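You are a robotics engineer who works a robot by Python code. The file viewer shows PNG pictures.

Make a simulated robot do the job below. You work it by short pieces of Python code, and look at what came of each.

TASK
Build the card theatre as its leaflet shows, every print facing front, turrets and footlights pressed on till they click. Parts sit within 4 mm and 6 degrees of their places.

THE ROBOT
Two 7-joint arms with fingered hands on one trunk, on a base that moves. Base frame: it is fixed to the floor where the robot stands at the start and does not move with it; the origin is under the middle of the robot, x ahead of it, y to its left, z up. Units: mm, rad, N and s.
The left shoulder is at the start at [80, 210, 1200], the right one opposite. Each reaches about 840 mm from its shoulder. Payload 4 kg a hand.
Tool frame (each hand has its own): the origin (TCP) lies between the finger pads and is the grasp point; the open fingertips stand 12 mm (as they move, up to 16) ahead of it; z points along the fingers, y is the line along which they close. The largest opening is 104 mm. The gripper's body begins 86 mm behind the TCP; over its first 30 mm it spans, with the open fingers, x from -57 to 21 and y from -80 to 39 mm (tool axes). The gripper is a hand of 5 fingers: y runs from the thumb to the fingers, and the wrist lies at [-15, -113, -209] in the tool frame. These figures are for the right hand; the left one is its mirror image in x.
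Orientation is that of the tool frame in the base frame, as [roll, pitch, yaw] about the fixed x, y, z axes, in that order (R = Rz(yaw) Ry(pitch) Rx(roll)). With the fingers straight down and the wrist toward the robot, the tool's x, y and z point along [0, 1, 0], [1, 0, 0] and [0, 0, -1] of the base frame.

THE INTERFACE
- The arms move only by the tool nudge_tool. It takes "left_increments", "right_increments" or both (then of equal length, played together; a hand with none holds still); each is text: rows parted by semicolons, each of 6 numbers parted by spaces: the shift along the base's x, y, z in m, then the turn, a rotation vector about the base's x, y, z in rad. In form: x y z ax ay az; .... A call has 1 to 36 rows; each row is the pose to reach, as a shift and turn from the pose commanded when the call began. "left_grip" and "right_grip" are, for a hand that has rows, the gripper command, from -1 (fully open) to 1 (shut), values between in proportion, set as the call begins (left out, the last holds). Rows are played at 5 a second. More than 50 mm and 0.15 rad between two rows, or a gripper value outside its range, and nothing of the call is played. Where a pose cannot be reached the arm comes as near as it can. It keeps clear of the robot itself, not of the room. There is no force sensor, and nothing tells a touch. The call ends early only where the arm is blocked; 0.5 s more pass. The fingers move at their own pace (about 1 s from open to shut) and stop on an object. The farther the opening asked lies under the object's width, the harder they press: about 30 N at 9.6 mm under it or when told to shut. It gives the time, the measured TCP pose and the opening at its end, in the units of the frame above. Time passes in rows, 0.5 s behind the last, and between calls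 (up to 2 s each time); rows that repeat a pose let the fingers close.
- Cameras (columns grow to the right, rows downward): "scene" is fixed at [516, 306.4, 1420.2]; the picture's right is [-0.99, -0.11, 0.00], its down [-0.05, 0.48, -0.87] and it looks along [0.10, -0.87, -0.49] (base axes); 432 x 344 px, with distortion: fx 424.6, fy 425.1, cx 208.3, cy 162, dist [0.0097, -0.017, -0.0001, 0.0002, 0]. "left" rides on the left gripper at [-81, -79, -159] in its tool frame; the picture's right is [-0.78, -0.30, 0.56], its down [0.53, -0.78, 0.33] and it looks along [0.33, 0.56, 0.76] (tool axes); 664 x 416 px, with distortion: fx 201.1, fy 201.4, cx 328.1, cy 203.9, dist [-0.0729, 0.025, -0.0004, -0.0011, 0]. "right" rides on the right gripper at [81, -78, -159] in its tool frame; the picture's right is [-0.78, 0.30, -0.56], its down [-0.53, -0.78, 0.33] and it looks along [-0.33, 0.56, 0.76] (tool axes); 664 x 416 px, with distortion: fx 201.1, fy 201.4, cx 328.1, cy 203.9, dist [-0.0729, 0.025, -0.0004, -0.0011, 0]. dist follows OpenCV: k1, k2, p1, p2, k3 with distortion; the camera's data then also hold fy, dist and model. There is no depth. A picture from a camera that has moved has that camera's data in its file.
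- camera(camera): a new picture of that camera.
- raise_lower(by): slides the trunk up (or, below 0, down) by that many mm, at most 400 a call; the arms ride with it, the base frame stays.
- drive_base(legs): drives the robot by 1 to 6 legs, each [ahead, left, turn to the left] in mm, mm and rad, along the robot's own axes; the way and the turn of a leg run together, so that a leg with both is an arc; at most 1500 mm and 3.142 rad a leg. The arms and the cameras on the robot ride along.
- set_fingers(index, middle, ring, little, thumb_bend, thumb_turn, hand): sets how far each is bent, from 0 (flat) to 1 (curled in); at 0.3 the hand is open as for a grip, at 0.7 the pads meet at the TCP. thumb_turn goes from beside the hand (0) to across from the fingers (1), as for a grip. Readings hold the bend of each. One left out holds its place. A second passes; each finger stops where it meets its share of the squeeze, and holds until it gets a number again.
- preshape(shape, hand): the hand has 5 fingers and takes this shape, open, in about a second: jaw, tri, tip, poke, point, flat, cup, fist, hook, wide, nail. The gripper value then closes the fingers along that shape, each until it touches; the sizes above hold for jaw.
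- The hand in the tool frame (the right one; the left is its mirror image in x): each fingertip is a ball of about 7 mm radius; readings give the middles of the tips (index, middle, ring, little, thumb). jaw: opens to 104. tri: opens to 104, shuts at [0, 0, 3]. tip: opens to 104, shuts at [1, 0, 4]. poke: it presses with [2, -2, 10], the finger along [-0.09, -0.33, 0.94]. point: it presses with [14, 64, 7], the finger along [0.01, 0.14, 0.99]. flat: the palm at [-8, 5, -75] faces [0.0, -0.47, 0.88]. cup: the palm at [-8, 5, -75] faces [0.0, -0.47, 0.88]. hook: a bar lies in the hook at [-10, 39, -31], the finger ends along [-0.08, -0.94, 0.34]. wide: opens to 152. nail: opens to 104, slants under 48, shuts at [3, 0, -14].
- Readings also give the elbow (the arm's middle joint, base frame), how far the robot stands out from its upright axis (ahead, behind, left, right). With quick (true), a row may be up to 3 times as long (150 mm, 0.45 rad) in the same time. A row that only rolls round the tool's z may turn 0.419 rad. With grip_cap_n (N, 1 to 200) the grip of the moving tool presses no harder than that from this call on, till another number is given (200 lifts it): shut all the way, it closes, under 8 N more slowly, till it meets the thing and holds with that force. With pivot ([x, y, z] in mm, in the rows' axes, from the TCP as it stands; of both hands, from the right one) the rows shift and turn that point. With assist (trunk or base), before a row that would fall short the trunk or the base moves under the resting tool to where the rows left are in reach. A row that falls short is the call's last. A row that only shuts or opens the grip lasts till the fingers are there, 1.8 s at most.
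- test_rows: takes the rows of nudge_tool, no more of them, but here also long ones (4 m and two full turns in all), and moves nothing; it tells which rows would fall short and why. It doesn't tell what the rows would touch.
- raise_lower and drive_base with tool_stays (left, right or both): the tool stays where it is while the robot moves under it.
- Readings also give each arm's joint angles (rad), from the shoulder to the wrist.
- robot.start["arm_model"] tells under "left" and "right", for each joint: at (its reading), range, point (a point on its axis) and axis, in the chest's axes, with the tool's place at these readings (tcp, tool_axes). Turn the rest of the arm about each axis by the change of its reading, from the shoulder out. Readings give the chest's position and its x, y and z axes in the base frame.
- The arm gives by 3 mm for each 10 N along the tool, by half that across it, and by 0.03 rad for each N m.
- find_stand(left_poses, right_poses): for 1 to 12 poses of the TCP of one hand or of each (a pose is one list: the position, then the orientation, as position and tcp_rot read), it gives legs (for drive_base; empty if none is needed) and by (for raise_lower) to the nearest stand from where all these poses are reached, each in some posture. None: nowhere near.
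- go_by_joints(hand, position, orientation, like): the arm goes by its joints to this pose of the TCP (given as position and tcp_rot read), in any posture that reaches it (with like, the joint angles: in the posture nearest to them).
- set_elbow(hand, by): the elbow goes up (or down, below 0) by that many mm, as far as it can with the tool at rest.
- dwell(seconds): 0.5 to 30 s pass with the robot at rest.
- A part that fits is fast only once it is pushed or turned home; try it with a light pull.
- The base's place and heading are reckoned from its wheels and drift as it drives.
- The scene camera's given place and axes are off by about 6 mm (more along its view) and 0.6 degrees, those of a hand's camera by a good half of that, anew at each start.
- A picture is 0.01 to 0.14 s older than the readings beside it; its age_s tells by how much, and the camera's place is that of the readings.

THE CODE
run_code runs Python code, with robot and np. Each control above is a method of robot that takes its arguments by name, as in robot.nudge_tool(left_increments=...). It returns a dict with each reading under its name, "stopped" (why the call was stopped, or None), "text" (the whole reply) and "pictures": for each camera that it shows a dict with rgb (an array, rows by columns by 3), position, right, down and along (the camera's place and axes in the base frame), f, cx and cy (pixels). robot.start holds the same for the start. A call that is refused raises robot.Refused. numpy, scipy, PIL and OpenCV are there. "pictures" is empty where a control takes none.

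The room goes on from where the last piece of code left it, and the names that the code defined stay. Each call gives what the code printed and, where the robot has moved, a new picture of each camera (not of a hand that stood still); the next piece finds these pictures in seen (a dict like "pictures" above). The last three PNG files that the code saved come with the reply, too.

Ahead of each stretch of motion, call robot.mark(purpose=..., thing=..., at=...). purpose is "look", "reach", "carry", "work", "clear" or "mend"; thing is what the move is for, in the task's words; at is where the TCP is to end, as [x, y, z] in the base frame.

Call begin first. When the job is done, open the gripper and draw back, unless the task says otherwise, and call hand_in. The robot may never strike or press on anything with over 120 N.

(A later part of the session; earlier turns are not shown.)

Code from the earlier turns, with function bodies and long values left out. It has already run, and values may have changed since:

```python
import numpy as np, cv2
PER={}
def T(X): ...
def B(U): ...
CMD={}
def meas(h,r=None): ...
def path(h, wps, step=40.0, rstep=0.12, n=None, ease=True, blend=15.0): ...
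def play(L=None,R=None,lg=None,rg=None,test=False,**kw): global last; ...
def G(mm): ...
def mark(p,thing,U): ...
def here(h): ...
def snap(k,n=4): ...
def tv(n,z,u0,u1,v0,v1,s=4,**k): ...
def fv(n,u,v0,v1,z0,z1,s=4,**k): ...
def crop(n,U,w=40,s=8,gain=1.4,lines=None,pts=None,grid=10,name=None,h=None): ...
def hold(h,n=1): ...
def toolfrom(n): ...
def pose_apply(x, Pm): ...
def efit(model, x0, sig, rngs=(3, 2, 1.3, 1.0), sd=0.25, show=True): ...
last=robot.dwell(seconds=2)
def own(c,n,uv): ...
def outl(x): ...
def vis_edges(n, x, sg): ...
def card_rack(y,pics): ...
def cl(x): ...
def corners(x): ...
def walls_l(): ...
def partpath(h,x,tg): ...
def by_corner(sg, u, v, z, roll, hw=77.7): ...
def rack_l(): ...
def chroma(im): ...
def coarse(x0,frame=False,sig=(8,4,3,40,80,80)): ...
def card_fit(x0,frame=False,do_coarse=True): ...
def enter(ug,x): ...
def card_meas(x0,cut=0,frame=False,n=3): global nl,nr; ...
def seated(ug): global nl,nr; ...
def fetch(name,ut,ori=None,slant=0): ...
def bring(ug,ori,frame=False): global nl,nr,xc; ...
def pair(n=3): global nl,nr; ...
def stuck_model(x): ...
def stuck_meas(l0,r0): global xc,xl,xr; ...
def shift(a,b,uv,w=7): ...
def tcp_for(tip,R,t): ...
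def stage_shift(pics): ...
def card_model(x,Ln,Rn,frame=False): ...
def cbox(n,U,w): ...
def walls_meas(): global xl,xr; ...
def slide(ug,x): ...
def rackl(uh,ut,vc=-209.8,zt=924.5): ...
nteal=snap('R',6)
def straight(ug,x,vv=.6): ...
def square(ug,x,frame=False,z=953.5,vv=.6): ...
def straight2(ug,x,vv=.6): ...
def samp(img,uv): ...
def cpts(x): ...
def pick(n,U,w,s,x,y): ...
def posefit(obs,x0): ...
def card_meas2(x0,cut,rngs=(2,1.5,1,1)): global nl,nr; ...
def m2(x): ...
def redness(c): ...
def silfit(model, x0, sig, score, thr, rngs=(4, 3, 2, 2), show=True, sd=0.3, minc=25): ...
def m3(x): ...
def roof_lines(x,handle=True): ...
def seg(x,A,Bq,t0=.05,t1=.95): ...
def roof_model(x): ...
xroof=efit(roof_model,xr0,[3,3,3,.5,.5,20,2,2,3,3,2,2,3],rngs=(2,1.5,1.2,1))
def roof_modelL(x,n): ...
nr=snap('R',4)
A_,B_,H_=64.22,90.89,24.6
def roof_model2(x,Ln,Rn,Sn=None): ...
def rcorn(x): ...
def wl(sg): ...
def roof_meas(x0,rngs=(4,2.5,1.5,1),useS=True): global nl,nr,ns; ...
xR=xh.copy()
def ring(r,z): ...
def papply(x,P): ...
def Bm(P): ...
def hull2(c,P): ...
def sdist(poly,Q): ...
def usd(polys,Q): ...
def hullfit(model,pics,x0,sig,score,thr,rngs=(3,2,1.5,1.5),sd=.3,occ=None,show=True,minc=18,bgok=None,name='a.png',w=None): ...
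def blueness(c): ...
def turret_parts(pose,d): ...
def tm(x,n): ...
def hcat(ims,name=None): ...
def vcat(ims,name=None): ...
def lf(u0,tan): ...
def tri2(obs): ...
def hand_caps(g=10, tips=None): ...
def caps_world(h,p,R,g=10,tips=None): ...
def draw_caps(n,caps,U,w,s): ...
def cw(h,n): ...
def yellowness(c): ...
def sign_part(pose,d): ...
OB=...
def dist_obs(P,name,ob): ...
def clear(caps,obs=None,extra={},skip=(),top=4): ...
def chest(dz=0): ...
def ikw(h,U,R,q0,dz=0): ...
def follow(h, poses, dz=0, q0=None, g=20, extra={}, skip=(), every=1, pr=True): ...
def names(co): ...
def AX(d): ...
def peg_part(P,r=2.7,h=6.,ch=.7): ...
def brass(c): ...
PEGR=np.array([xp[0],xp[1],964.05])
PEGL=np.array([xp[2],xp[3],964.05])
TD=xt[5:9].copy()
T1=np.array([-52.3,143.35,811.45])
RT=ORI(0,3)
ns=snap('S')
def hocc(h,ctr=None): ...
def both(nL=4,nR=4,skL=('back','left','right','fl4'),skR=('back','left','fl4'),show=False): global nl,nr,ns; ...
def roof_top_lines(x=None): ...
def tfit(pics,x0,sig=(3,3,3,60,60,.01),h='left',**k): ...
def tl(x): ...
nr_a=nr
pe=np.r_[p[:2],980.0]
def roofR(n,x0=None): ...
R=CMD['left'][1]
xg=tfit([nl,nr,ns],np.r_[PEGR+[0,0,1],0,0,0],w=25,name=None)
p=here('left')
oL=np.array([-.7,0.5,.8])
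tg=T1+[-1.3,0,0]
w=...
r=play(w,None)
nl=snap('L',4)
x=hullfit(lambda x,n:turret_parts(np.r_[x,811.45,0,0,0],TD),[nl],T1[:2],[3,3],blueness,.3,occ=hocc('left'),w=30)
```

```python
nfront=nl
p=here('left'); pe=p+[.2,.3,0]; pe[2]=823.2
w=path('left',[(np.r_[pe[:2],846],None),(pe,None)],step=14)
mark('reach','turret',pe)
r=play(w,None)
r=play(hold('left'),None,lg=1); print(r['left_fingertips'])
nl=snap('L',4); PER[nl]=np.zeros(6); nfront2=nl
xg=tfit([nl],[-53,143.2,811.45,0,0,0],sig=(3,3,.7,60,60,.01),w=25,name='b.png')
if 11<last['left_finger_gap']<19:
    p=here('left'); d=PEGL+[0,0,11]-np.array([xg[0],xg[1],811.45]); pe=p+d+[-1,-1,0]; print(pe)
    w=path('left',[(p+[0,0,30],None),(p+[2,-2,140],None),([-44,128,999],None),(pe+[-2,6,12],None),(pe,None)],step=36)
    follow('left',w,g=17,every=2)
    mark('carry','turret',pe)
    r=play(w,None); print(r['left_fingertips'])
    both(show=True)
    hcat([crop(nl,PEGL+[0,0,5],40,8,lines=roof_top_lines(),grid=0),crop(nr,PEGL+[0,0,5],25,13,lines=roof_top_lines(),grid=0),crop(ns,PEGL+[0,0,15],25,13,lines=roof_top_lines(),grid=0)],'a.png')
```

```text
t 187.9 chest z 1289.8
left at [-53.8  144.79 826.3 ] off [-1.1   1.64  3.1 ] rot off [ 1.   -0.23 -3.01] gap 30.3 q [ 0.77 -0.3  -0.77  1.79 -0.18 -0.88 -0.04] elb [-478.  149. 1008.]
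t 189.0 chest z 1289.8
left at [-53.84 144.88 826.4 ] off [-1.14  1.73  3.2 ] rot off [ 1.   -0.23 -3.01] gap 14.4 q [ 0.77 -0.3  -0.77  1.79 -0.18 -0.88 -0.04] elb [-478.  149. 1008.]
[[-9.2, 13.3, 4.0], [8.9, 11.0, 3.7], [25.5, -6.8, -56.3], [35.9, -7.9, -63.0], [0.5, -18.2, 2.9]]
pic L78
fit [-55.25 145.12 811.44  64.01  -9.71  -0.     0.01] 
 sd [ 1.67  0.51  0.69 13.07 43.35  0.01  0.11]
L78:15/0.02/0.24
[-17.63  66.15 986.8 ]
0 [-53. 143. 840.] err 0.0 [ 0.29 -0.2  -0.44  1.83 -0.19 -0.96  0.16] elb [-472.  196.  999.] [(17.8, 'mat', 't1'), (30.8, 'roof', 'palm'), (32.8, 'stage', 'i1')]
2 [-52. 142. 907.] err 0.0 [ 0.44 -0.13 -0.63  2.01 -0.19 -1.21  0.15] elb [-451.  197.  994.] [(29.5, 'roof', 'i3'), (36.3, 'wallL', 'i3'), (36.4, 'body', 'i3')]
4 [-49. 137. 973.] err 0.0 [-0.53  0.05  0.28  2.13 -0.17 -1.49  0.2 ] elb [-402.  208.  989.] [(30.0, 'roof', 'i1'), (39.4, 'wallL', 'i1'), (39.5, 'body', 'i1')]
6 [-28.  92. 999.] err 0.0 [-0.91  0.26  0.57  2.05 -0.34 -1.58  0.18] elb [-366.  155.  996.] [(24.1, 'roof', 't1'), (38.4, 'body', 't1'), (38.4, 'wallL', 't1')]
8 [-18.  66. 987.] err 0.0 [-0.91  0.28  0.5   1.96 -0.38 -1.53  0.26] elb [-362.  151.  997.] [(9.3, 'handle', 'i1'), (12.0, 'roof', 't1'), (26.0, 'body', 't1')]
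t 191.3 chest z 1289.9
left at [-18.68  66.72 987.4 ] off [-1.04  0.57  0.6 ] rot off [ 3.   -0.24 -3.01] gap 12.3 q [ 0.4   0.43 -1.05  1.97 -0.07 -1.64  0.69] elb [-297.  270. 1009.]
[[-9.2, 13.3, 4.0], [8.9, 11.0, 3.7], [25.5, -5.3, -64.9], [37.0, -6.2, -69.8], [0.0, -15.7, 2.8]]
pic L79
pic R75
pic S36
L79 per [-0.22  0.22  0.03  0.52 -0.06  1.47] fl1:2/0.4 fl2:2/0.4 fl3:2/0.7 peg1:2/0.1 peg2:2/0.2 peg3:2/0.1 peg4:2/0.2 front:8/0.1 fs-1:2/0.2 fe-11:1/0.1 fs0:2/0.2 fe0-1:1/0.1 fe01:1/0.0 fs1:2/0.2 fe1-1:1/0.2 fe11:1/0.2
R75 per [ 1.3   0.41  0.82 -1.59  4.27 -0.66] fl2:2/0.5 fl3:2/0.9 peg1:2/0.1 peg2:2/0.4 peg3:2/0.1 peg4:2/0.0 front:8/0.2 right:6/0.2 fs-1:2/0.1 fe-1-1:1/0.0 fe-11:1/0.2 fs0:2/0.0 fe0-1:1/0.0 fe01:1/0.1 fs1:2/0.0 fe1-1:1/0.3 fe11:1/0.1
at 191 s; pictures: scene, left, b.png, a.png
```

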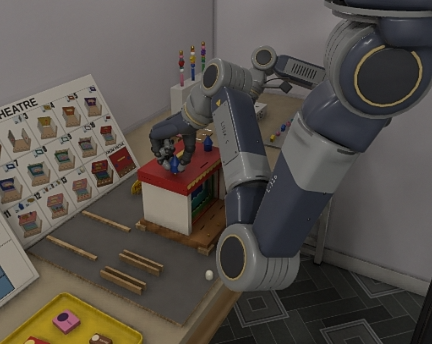

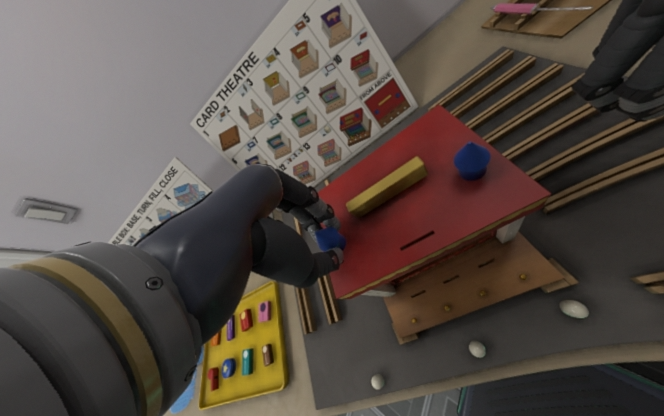

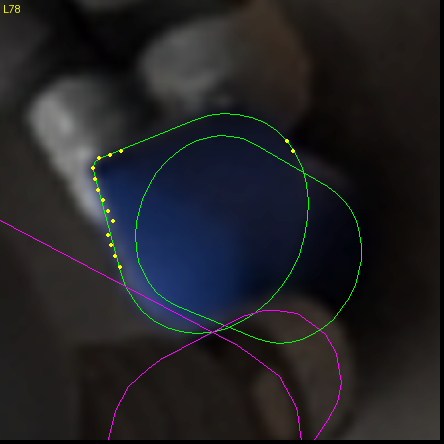

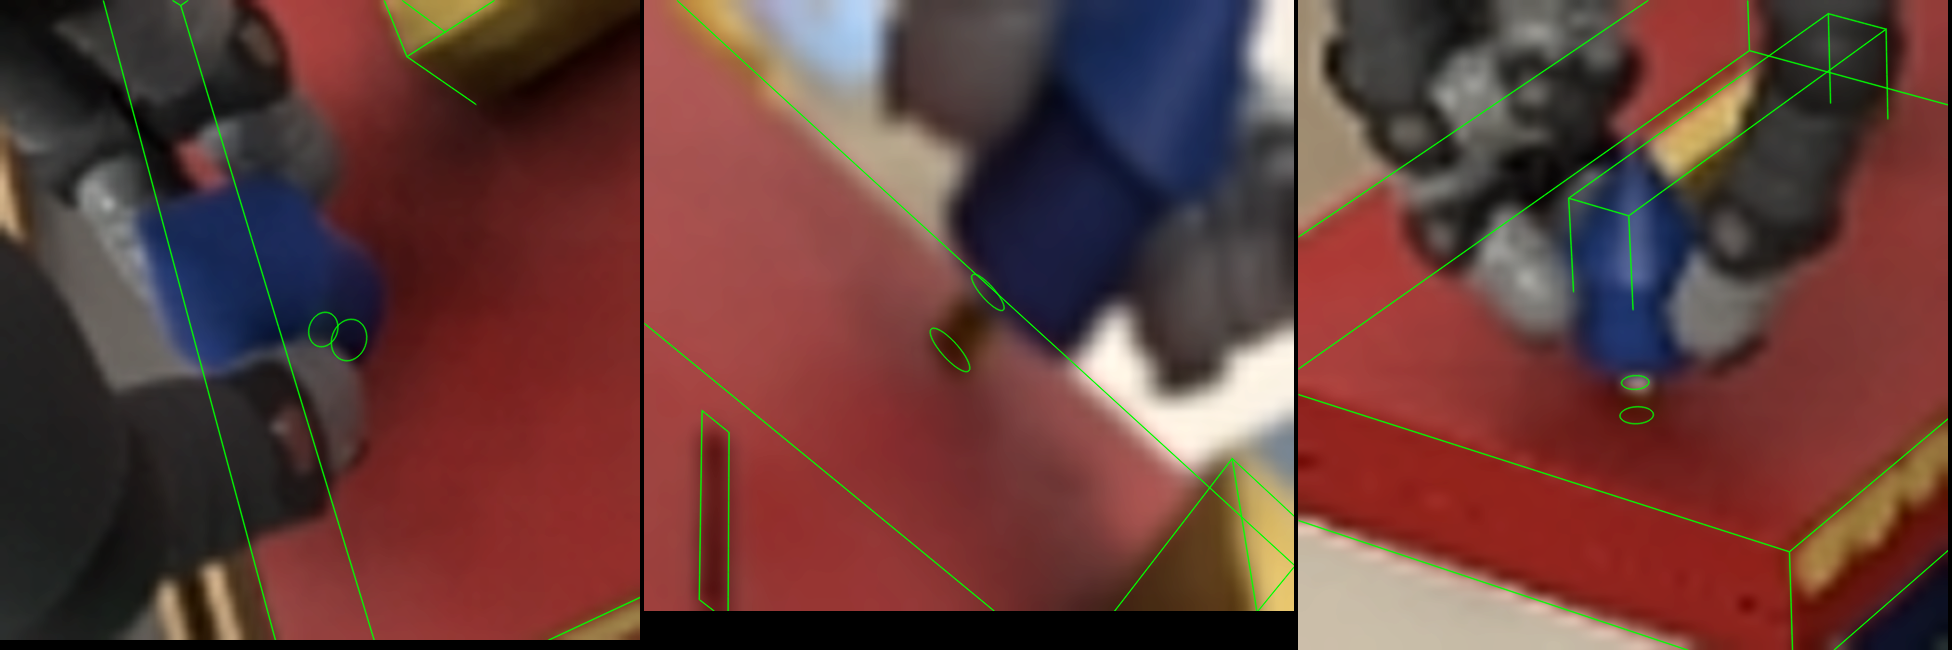

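```python
xg=tfit([nl,nr,ns],np.r_[PEGL+[1,-2,10],40,0,0],w=25); print(xg[:3]-PEGL, T(toolfrom(nl)[0]))
xg_=tfit([nl,nr],xg,name=None); print(xg_[:3]-PEGL)
def roof_model3(x,Ln,Rn):
    a,b,h=A_,B_,H_; M=[]
    def ad(n,A,Bq,k,t0=.05,t1=.95,kind=0):
        if n: M.append((n,*seg(x,A,Bq,t0,t1),k,kind))
    ad(Ln,[a,-b,0],[a,b,0],8,.03,.6); ad(Ln,[a,-b,0],[-a,-b,0],10); ad(Ln,[-a,-b,-h],[-a,b,-h],10,.15,.75); ad(Ln,[-a,b,0],[a,b,0],4,.03,.2)
    ad(Rn,[a,-b,0],[-a,-b,0],10); ad(Rn,[a,-b,-h],[-a,-b,-h],10); ad(Rn,[a,-b,0],[a,b,0],6,.03,.6); ad(Rn,[a,-b,0],[a,-b,-h],3,.2,.8); ad(Rn,[-a,b,0],[a,b,0],5,.05,.4); ad(Rn,[-a,-b,0],[-a,b,0],8,.05,.7)
    return M
x=efit(lambda x:roof_model3(x,nl,nr),xR,[3,3,1,3,3,20],rngs=(2,1.5,1)); print(pose_apply(x,[-20.1,67.85,0]),PEGL)
crop(nl,[-10,0,964],130,5,lines=roof_top_lines(),grid=0,name='b.png');
```

```text
fit [-19.12  67.66 974.76  82.18  28.81   0.    -0.15   0.03  -0.08] 
 sd [ 0.26  0.21  0.2   9.39 11.5   0.01  0.07  0.11  0.16]
L79:41/-0.01/0.30 R75:19/-0.05/0.28 S36:17/0.05/0.40
[ 0.06 -1.46 10.71] [-18.67  67.02 987.48]
fit [-18.73  68.02 974.11  80.82  29.95   0.    -0.12  -0.16] 
 sd [ 0.3   0.23  0.28 10.46 12.02  0.01  0.07  0.13]
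L79:39/-0.02/0.29 R75:20/0.01/0.24
[ 0.46 -1.1  10.06]
fit [ -0.25  -0.08 964.39   5.05   0.58  -9.83] 
 sd [0.07 0.06 0.09 1.01 1.2  1.21]
0L79:8/-0.34 1L79:10/0.05 2L79:10/0.06 3L79:4/0.08 4R75:10/-0.10 5R75:10/0.24 6R75:5/0.28 7R75:3/-0.82 8R75:2/0.14 9R75:8/-0.12
[-19.69  67.97 964.75] [-19.18  69.12 964.05]
at 191 s; pictures: a.png, b.png
```

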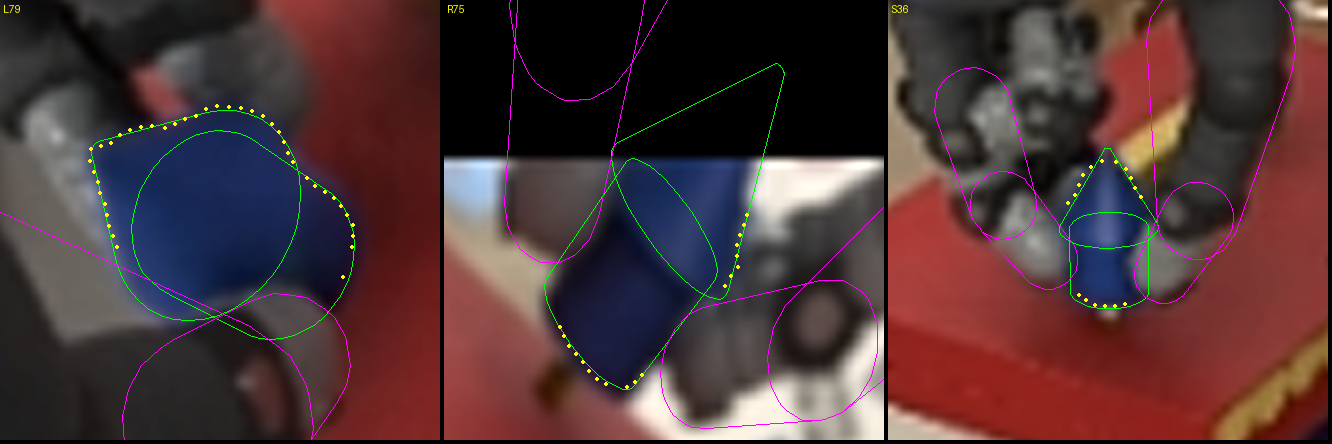

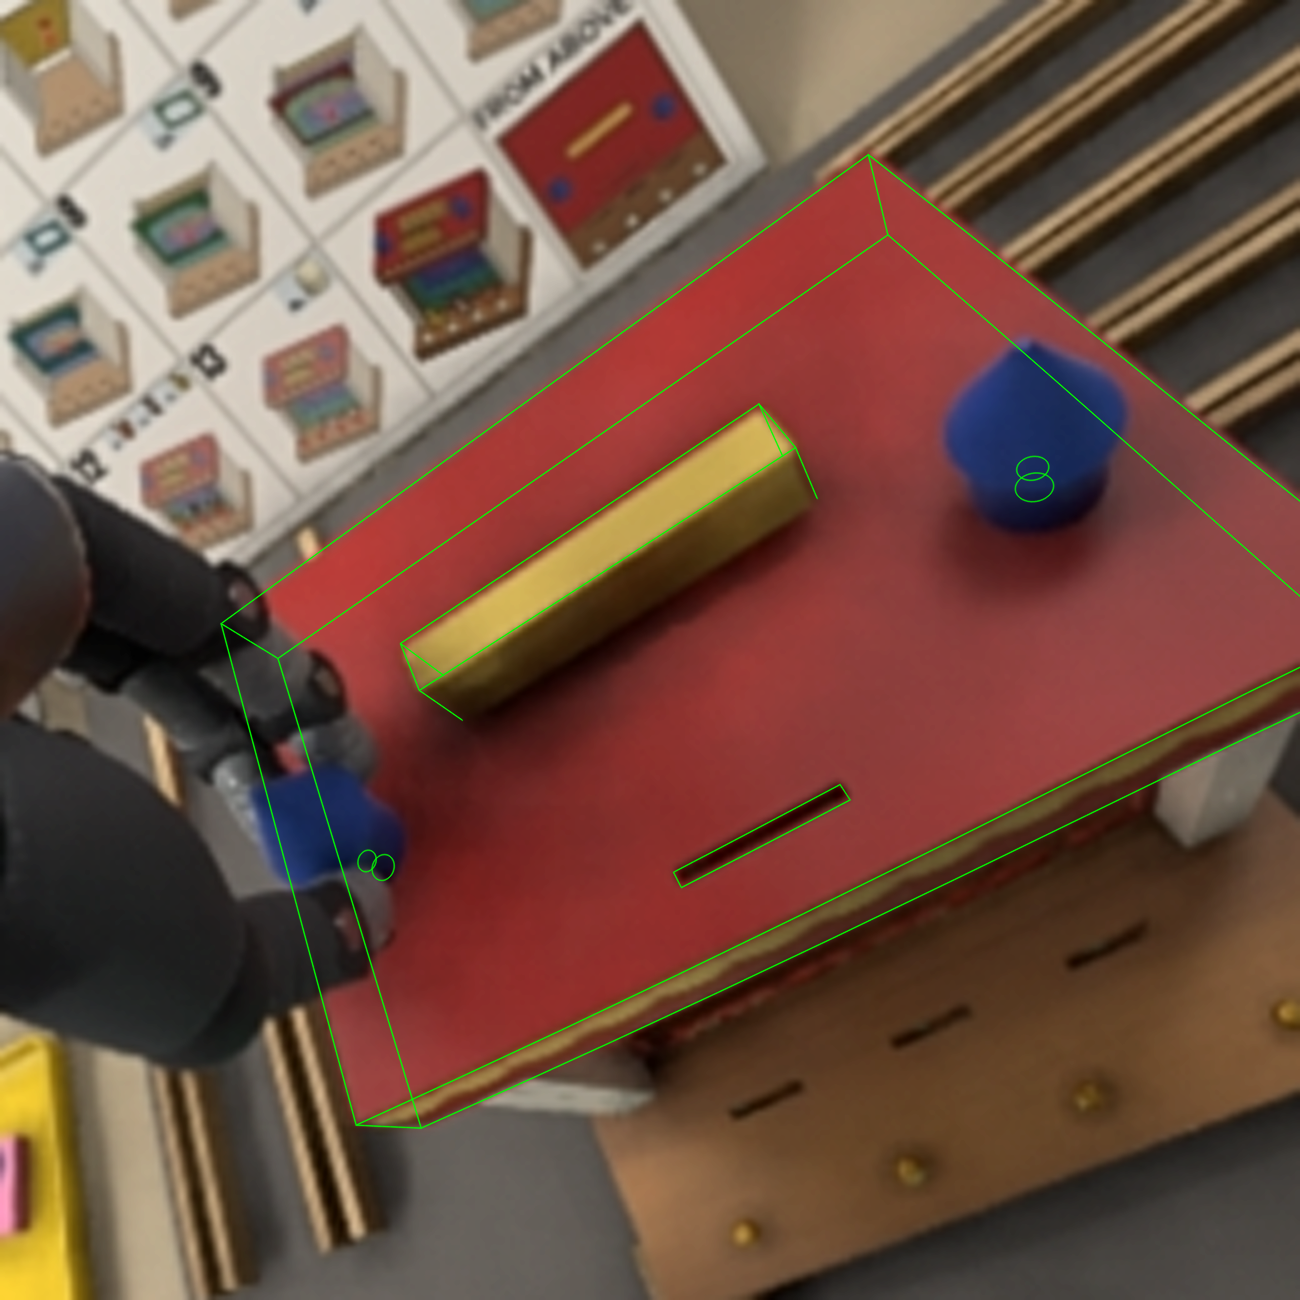

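```python
PEGL=np.array([-19.3,68.6,964.05])
xg=np.r_[-19.1,67.8,974.0,68,35,0]
w=partpath('left',xg,[(PEGL+[0,0,8],(0,0,0))])
mark('carry','turret',T(w[-1][0]))
r=play(w,None); print(r['left_fingertips'])
both()
xg=tfit([nl,nr,ns],np.r_[PEGL+[0,0,8.5],10,0,0],w=25); print(xg[:3]-PEGL,T(toolfrom(nl)[0]))
```

```text
t 192.0 chest z 1289.9
left at [-17.78  67.89 986.5 ] off [0.52 0.03 1.6 ] rot off [ 3.99  0.81 -3.88] gap 12.3 q [ 0.48  0.34 -1.06  2.01 -0.08 -1.54  0.65] elb [-325.  267. 1004.]
[[-9.2, 13.3, 4.0], [8.9, 11.0, 3.7], [25.5, -5.3, -64.9], [37.0, -6.2, -69.8], [0.0, -15.7, 2.8]]
pic L80
pic R76
pic S37
fit [-18.8   68.6  973.36  27.04 -18.27   0.    -0.05  -0.25  -0.21] 
 sd [0.23 0.2  0.16 9.45 9.74 0.01 0.08 0.11 0.15]
L80:40/-0.06/0.28 R76:25/-0.06/0.32 S37:17/-0.07/0.38
[0.5  0.   9.31] [-16.52  68.43 987.32]
at 192 s; pictures: scene, left, a.png
```

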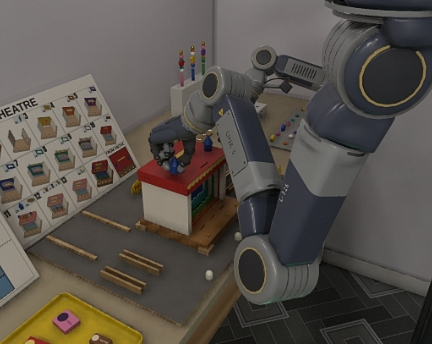

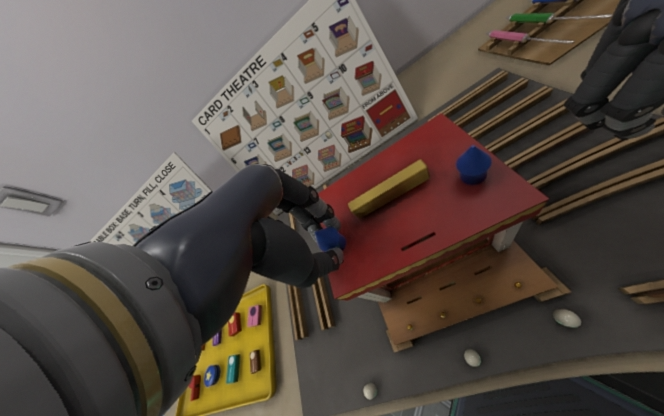

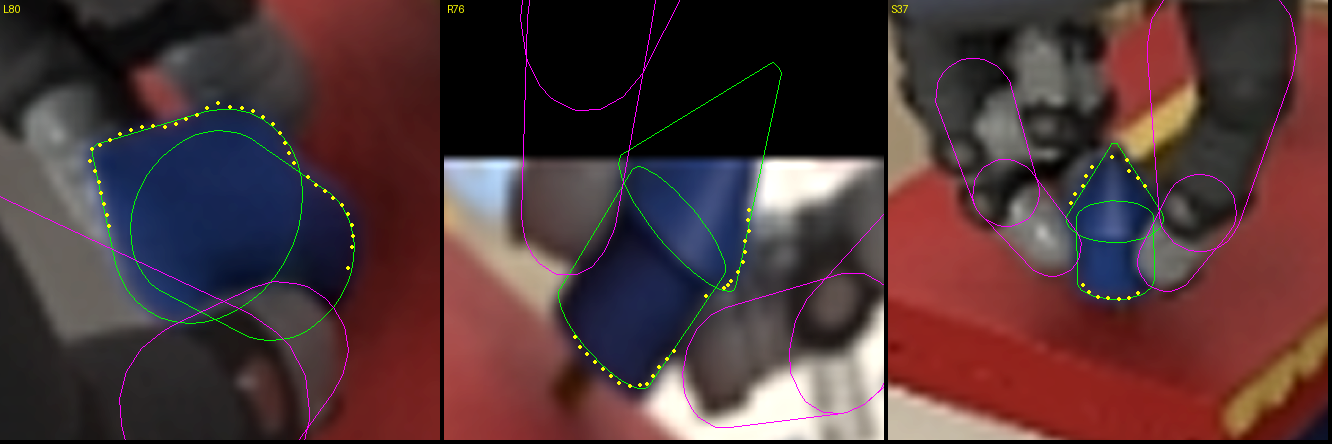

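```python
w=partpath('left',xg,[(PEGL+[.5,0,z],(15,-15,0)) for z in (7.5,5.2,3)])
mark('carry','turret',T(w[-1][0]))
r=play(w,None); print(r['left_fingertips'])
both()
xg=tfit([nl,nr,ns],np.r_[PEGL+[0,0,4],10,0,0],w=25); print(xg[:3]-PEGL,T(toolfrom(nl)[0]))
```

```text
t 192.9 chest z 1289.9
left at [-18.25  69.44 980.7 ] off [0.01 1.42 2.11] rot off [ 4.03  1.54 -3.12] gap 12.8 q [ 0.5   0.32 -1.06  2.   -0.08 -1.51  0.64] elb [-330.  265. 1000.]
[[-8.5, 12.5, 4.0], [10.2, 10.6, 4.1], [25.4, -4.6, -65.3], [37.0, -6.2, -69.8], [0.0, -15.7, 2.8]]
pic L81
pic R77
pic S38
fit [-19.22  68.82 967.33   1.42 -15.1    0.    -0.11  -0.15  -0.41] 
 sd [ 0.26  0.26  0.17 11.3  10.91  0.01  0.06  0.1   0.15]
L81:37/0.00/0.26 R77:20/-0.03/0.27 S38:17/-0.08/0.38
[0.08 0.22 3.28] [-17.76  69.38 980.91]
at 193 s; pictures: scene, left, a.png
```

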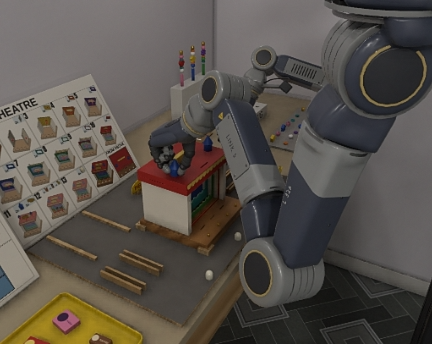

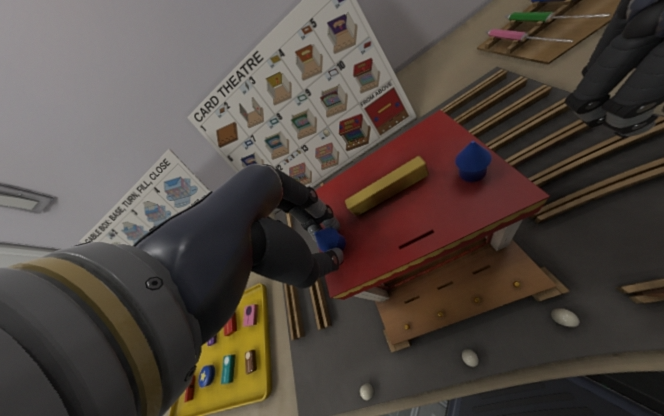

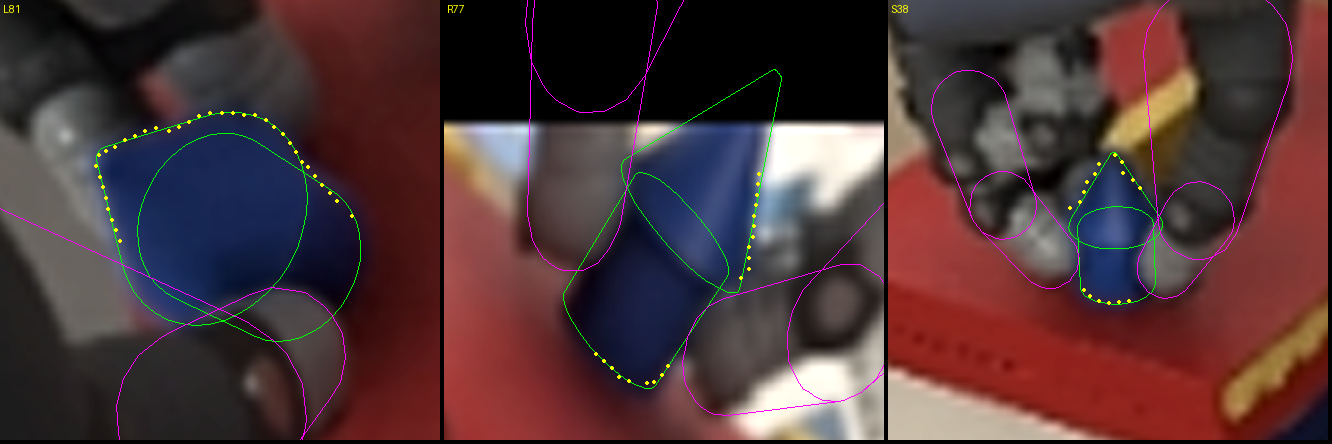

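```python
p=here('left'); R=CMD['left'][1]; p_pre=p.copy()
mark('work','turret',p+[0,0,-2.5])
r=play([(B(p+[0,0,-dz]),R) for dz in (3,6,9)],None); print(r['left_fingertips'])
both()
xg=tfit([nl,nr,ns],np.r_[PEGL+[0,0,1],10,0,0],w=25); print(xg[:3]-PEGL,T(toolfrom(nl)[0]))
```

```text
t 193.8 chest z 1290.3
left at [-19.29  69.3  975.7 ] off [-1.03  1.28  6.11] rot off [ 2.01 -6.43 -3.49] gap 12.9 q [ 0.52  0.29 -1.07  2.   -0.1  -1.48  0.62] elb [-335.  264.  998.]
[[-8.2, 11.9, 4.0], [9.6, 11.3, 2.7], [25.4, -4.6, -65.3], [37.0, -6.2, -69.8], [0.3, -15.7, 2.0]]
pic L82
pic R78
pic S39
fit [-18.57  69.47 965.04   4.14  -9.9    0.    -0.09  -0.38  -0.23] 
 sd [ 0.22  0.21  0.14  9.02 10.18  0.01  0.06  0.07  0.15]
L82:40/0.02/0.28 R78:22/-0.01/0.22 S39:18/-0.06/0.44
[0.73 0.87 0.99] [-19.31  69.28 976.05]
at 194 s; pictures: scene, left, a.png
```

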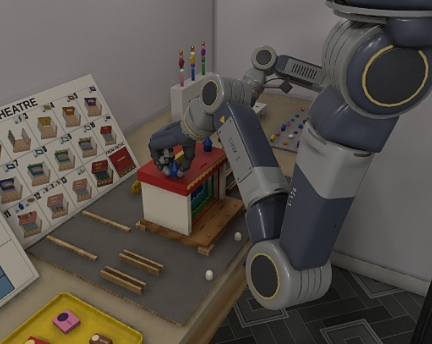

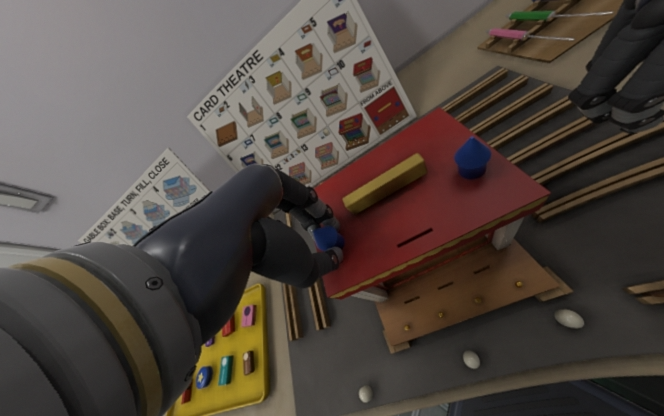

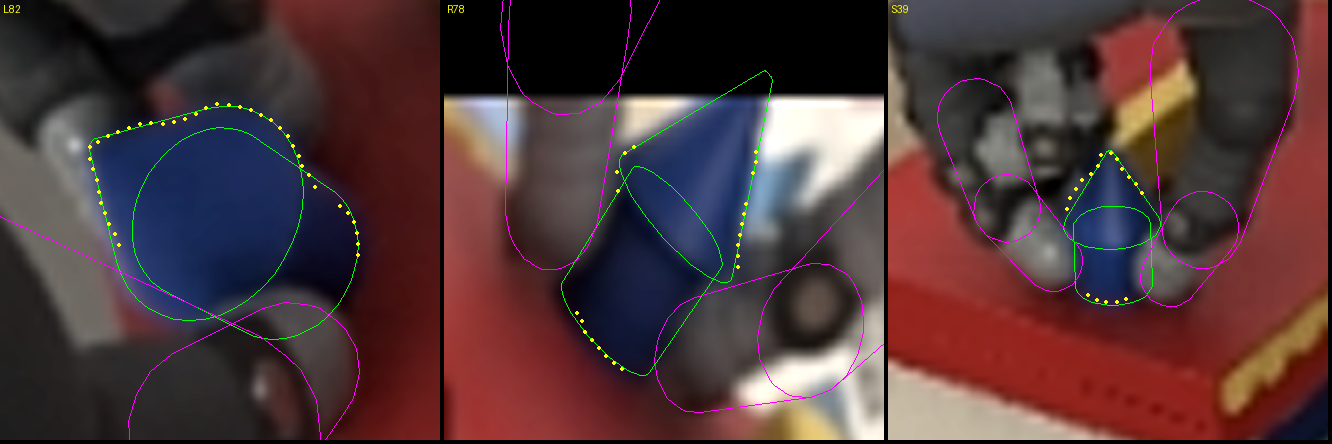

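```python
p=here('left'); R=CMD['left'][1]; ns_a,nr_a=ns,nr
mark('work','turret',np.r_[p[:2],979])
r=play([(B(np.r_[p[:2],z]),R) for z in (975,978.2)],None); print(r['left_fingertips'])
both()
xg=tfit([nl,nr,ns],np.r_[PEGL+[0,0,3],10,0,0],w=25,name=None); print(xg[:3]-PEGL,T(toolfrom(nl)[0]))
hcat([crop(n,[-20,70,960],25,18,lines=roof_lines(np.r_[xR,xroof[6:9]]),grid=0) for n in (ns_a,ns)],'a.png')
x=efit(lambda x:roof_model3(x,nl,nr),np.r_[0,0,965.3,15,0,-10],[3,3,3,30,30,20],rngs=(3,2,1.5,1)); print(rcorn(x)[:,2],pose_apply(x,[-20.1,67.85,0]))
```

```text
t 194.7 chest z 1289.5
left at [-19.44  69.89 979.  ] off [-1.18  1.87  0.8 ] rot off [ 3.03  2.55 -0.2 ] gap 12.6 q [ 0.5   0.31 -1.06  2.   -0.08 -1.51  0.63] elb [-332.  264. 1002.]
[[-8.2, 12.7, 4.3], [10.5, 11.5, 4.6], [25.4, -4.6, -65.3], [37.0, -6.2, -69.8], [0.3, -15.7, 2.0]]
pic L83
pic R79
pic S40
fit [-19.62  69.7  967.03  17.53  21.85   0.    -0.16  -0.4   -0.21] 
 sd [ 0.27  0.22  0.22  9.92 10.52  0.01  0.06  0.11  0.16]
L83:42/0.01/0.28 R79:16/-0.06/0.23 S40:19/0.08/0.44
[-0.32  1.1   2.98] [-19.31  69.45 979.62]
fit [ -0.15   1.99 964.71  10.82  -1.2   -8.88] 
 sd [0.08 0.06 0.08 0.97 1.31 1.33]
0L83:8/0.14 1L83:10/0.11 2L83:8/-0.07 3L83:4/0.29 4R79:10/-0.10 5R79:10/0.22 6R79:5/0.05 7R79:3/-0.61 8R79:3/-0.04 9R79:8/0.16
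[941.02 941.17 939.06 939.2 ] [-19.65  70.01 965.42]
at 195 s; pictures: scene, a.png
```

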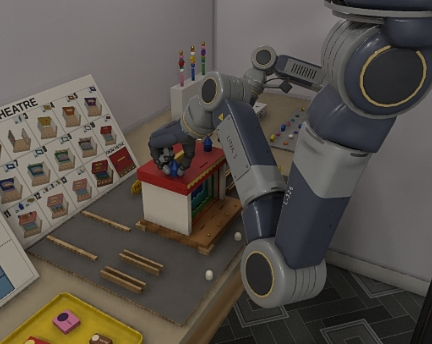

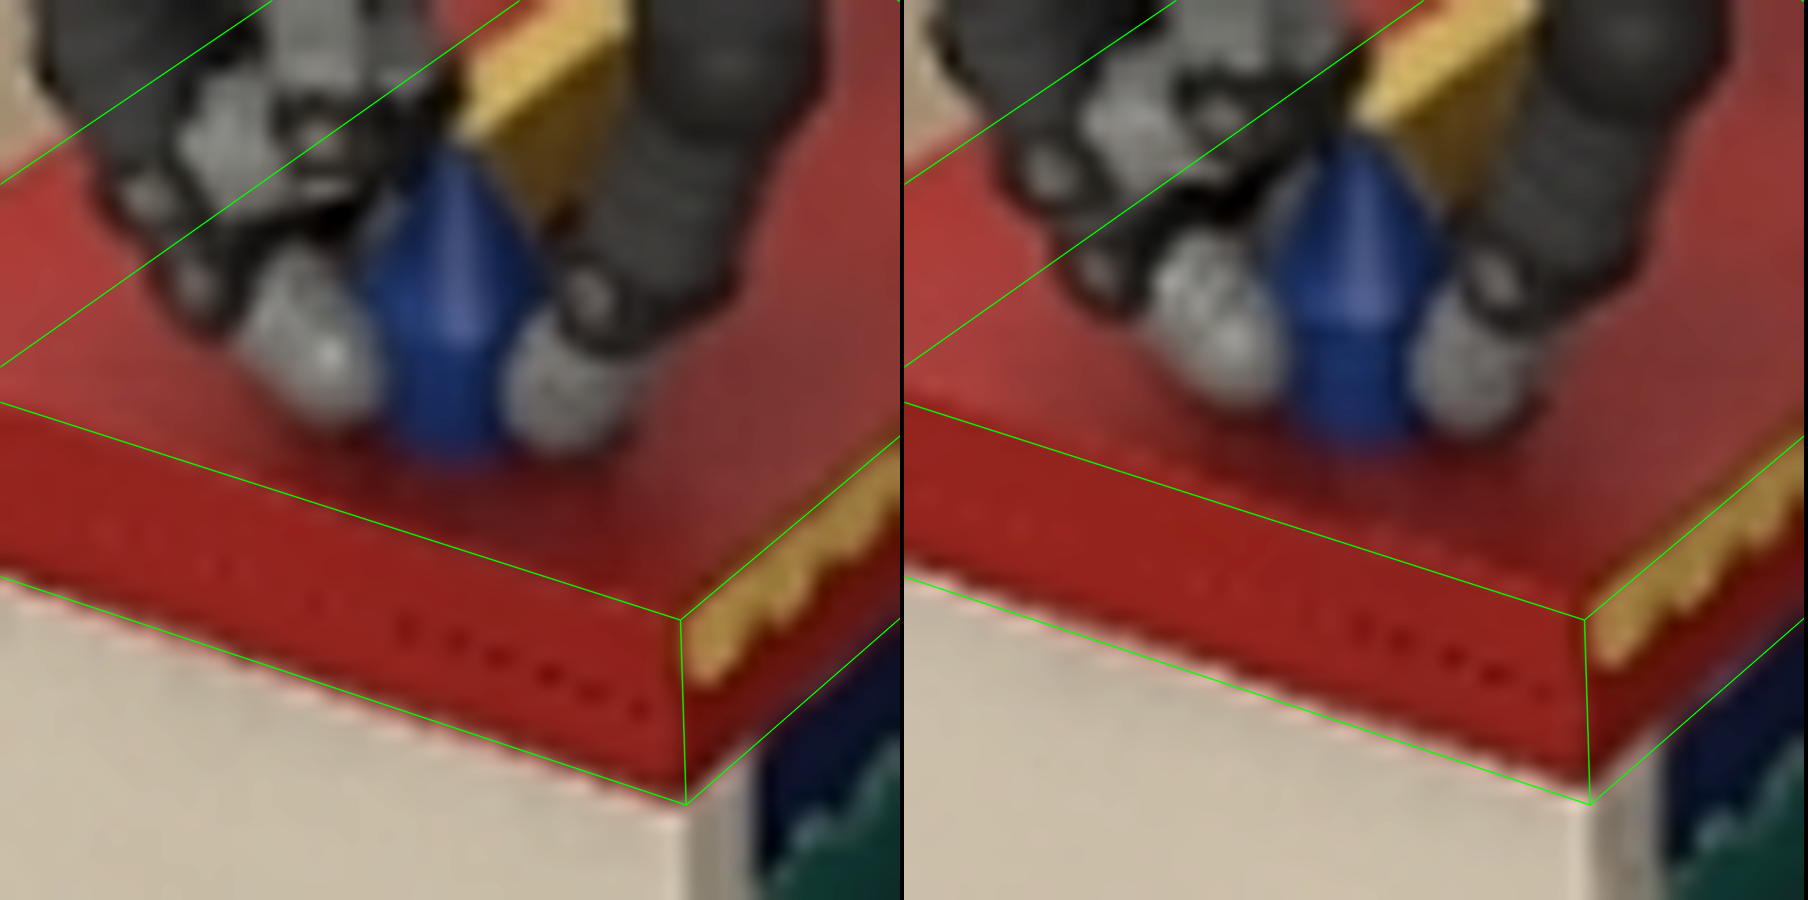

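```python
p=here('left'); R=CMD['left'][1]
mark('work','turret',np.r_[p[:2],976])
r=play([(B(np.r_[p[0],p[1]-.9,975.2]),R)],None)
mark('clear','turret',np.r_[p[:2],976])
r=play(hold('left'),None,lg=G(30)); print(r['left_fingertips'])
OB['turL']=([-31,57,964],[-7,81,1001.5])
both()
x=efit(lambda x:roof_model3(x,nl,nr),np.r_[0,1,964.2,0,0,-10],[3,3,3,30,30,20],rngs=(3,2,1.5,1)); print(rcorn(x)[:,2]); xR2=x.copy()
vcat([hcat([fv('S28',-128,-290,-120,800,890,5),fv('L61',-128,-290,-120,800,890,5)]),hcat([fv('R0',-128,-290,-120,800,890,5),fv('L72',-128,-290,-120,800,890,5)])],'a.png')
vcat([tv('R67',820,-160,-100,-300,-120,9),tv(nteal,820,-160,-100,-300,-120,9)],'b.png')
```

```text
t 195.9 chest z 1289.6
left at [-19.8   67.75 976.3 ] off [-1.54  0.63  1.1 ] rot off [ 3.03  0.55 -0.04] gap 12.7 q [ 0.5   0.3  -1.06  2.   -0.09 -1.5   0.63] elb [-334.  262. 1000.]
t 197.4 chest z 1289.6
left at [-19.58  67.74 976.2 ] off [-1.32  0.63  1.  ] rot off [ 3.04  2.54 -3.2 ] gap 33.8 q [ 0.5   0.3  -1.06  2.   -0.09 -1.5   0.63] elb [-334.  262. 1000.]
[[-8.2, 22.3, 4.4], [7.6, 22.6, 4.3], [25.3, -6.3, -57.6], [36.1, -8.2, -63.6], [0.7, -25.5, 2.2]]
pic L84
pic R80
pic S41
fit [ -1.45   0.37 963.74  -3.4   -5.77  -0.74] 
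 sd [0.08 0.06 0.09 1.03 1.42 1.38]
0L84:8/-0.31 1L84:10/0.06 2L84:9/0.09 4R80:10/-0.03 5R80:10/0.13 6R80:5/0.26 7R80:3/-0.81 8R80:4/0.10 9R80:8/-0.17
[938.46 939.21 939.08 939.82]
at 197 s; pictures: scene, left, a.png, b.png
```

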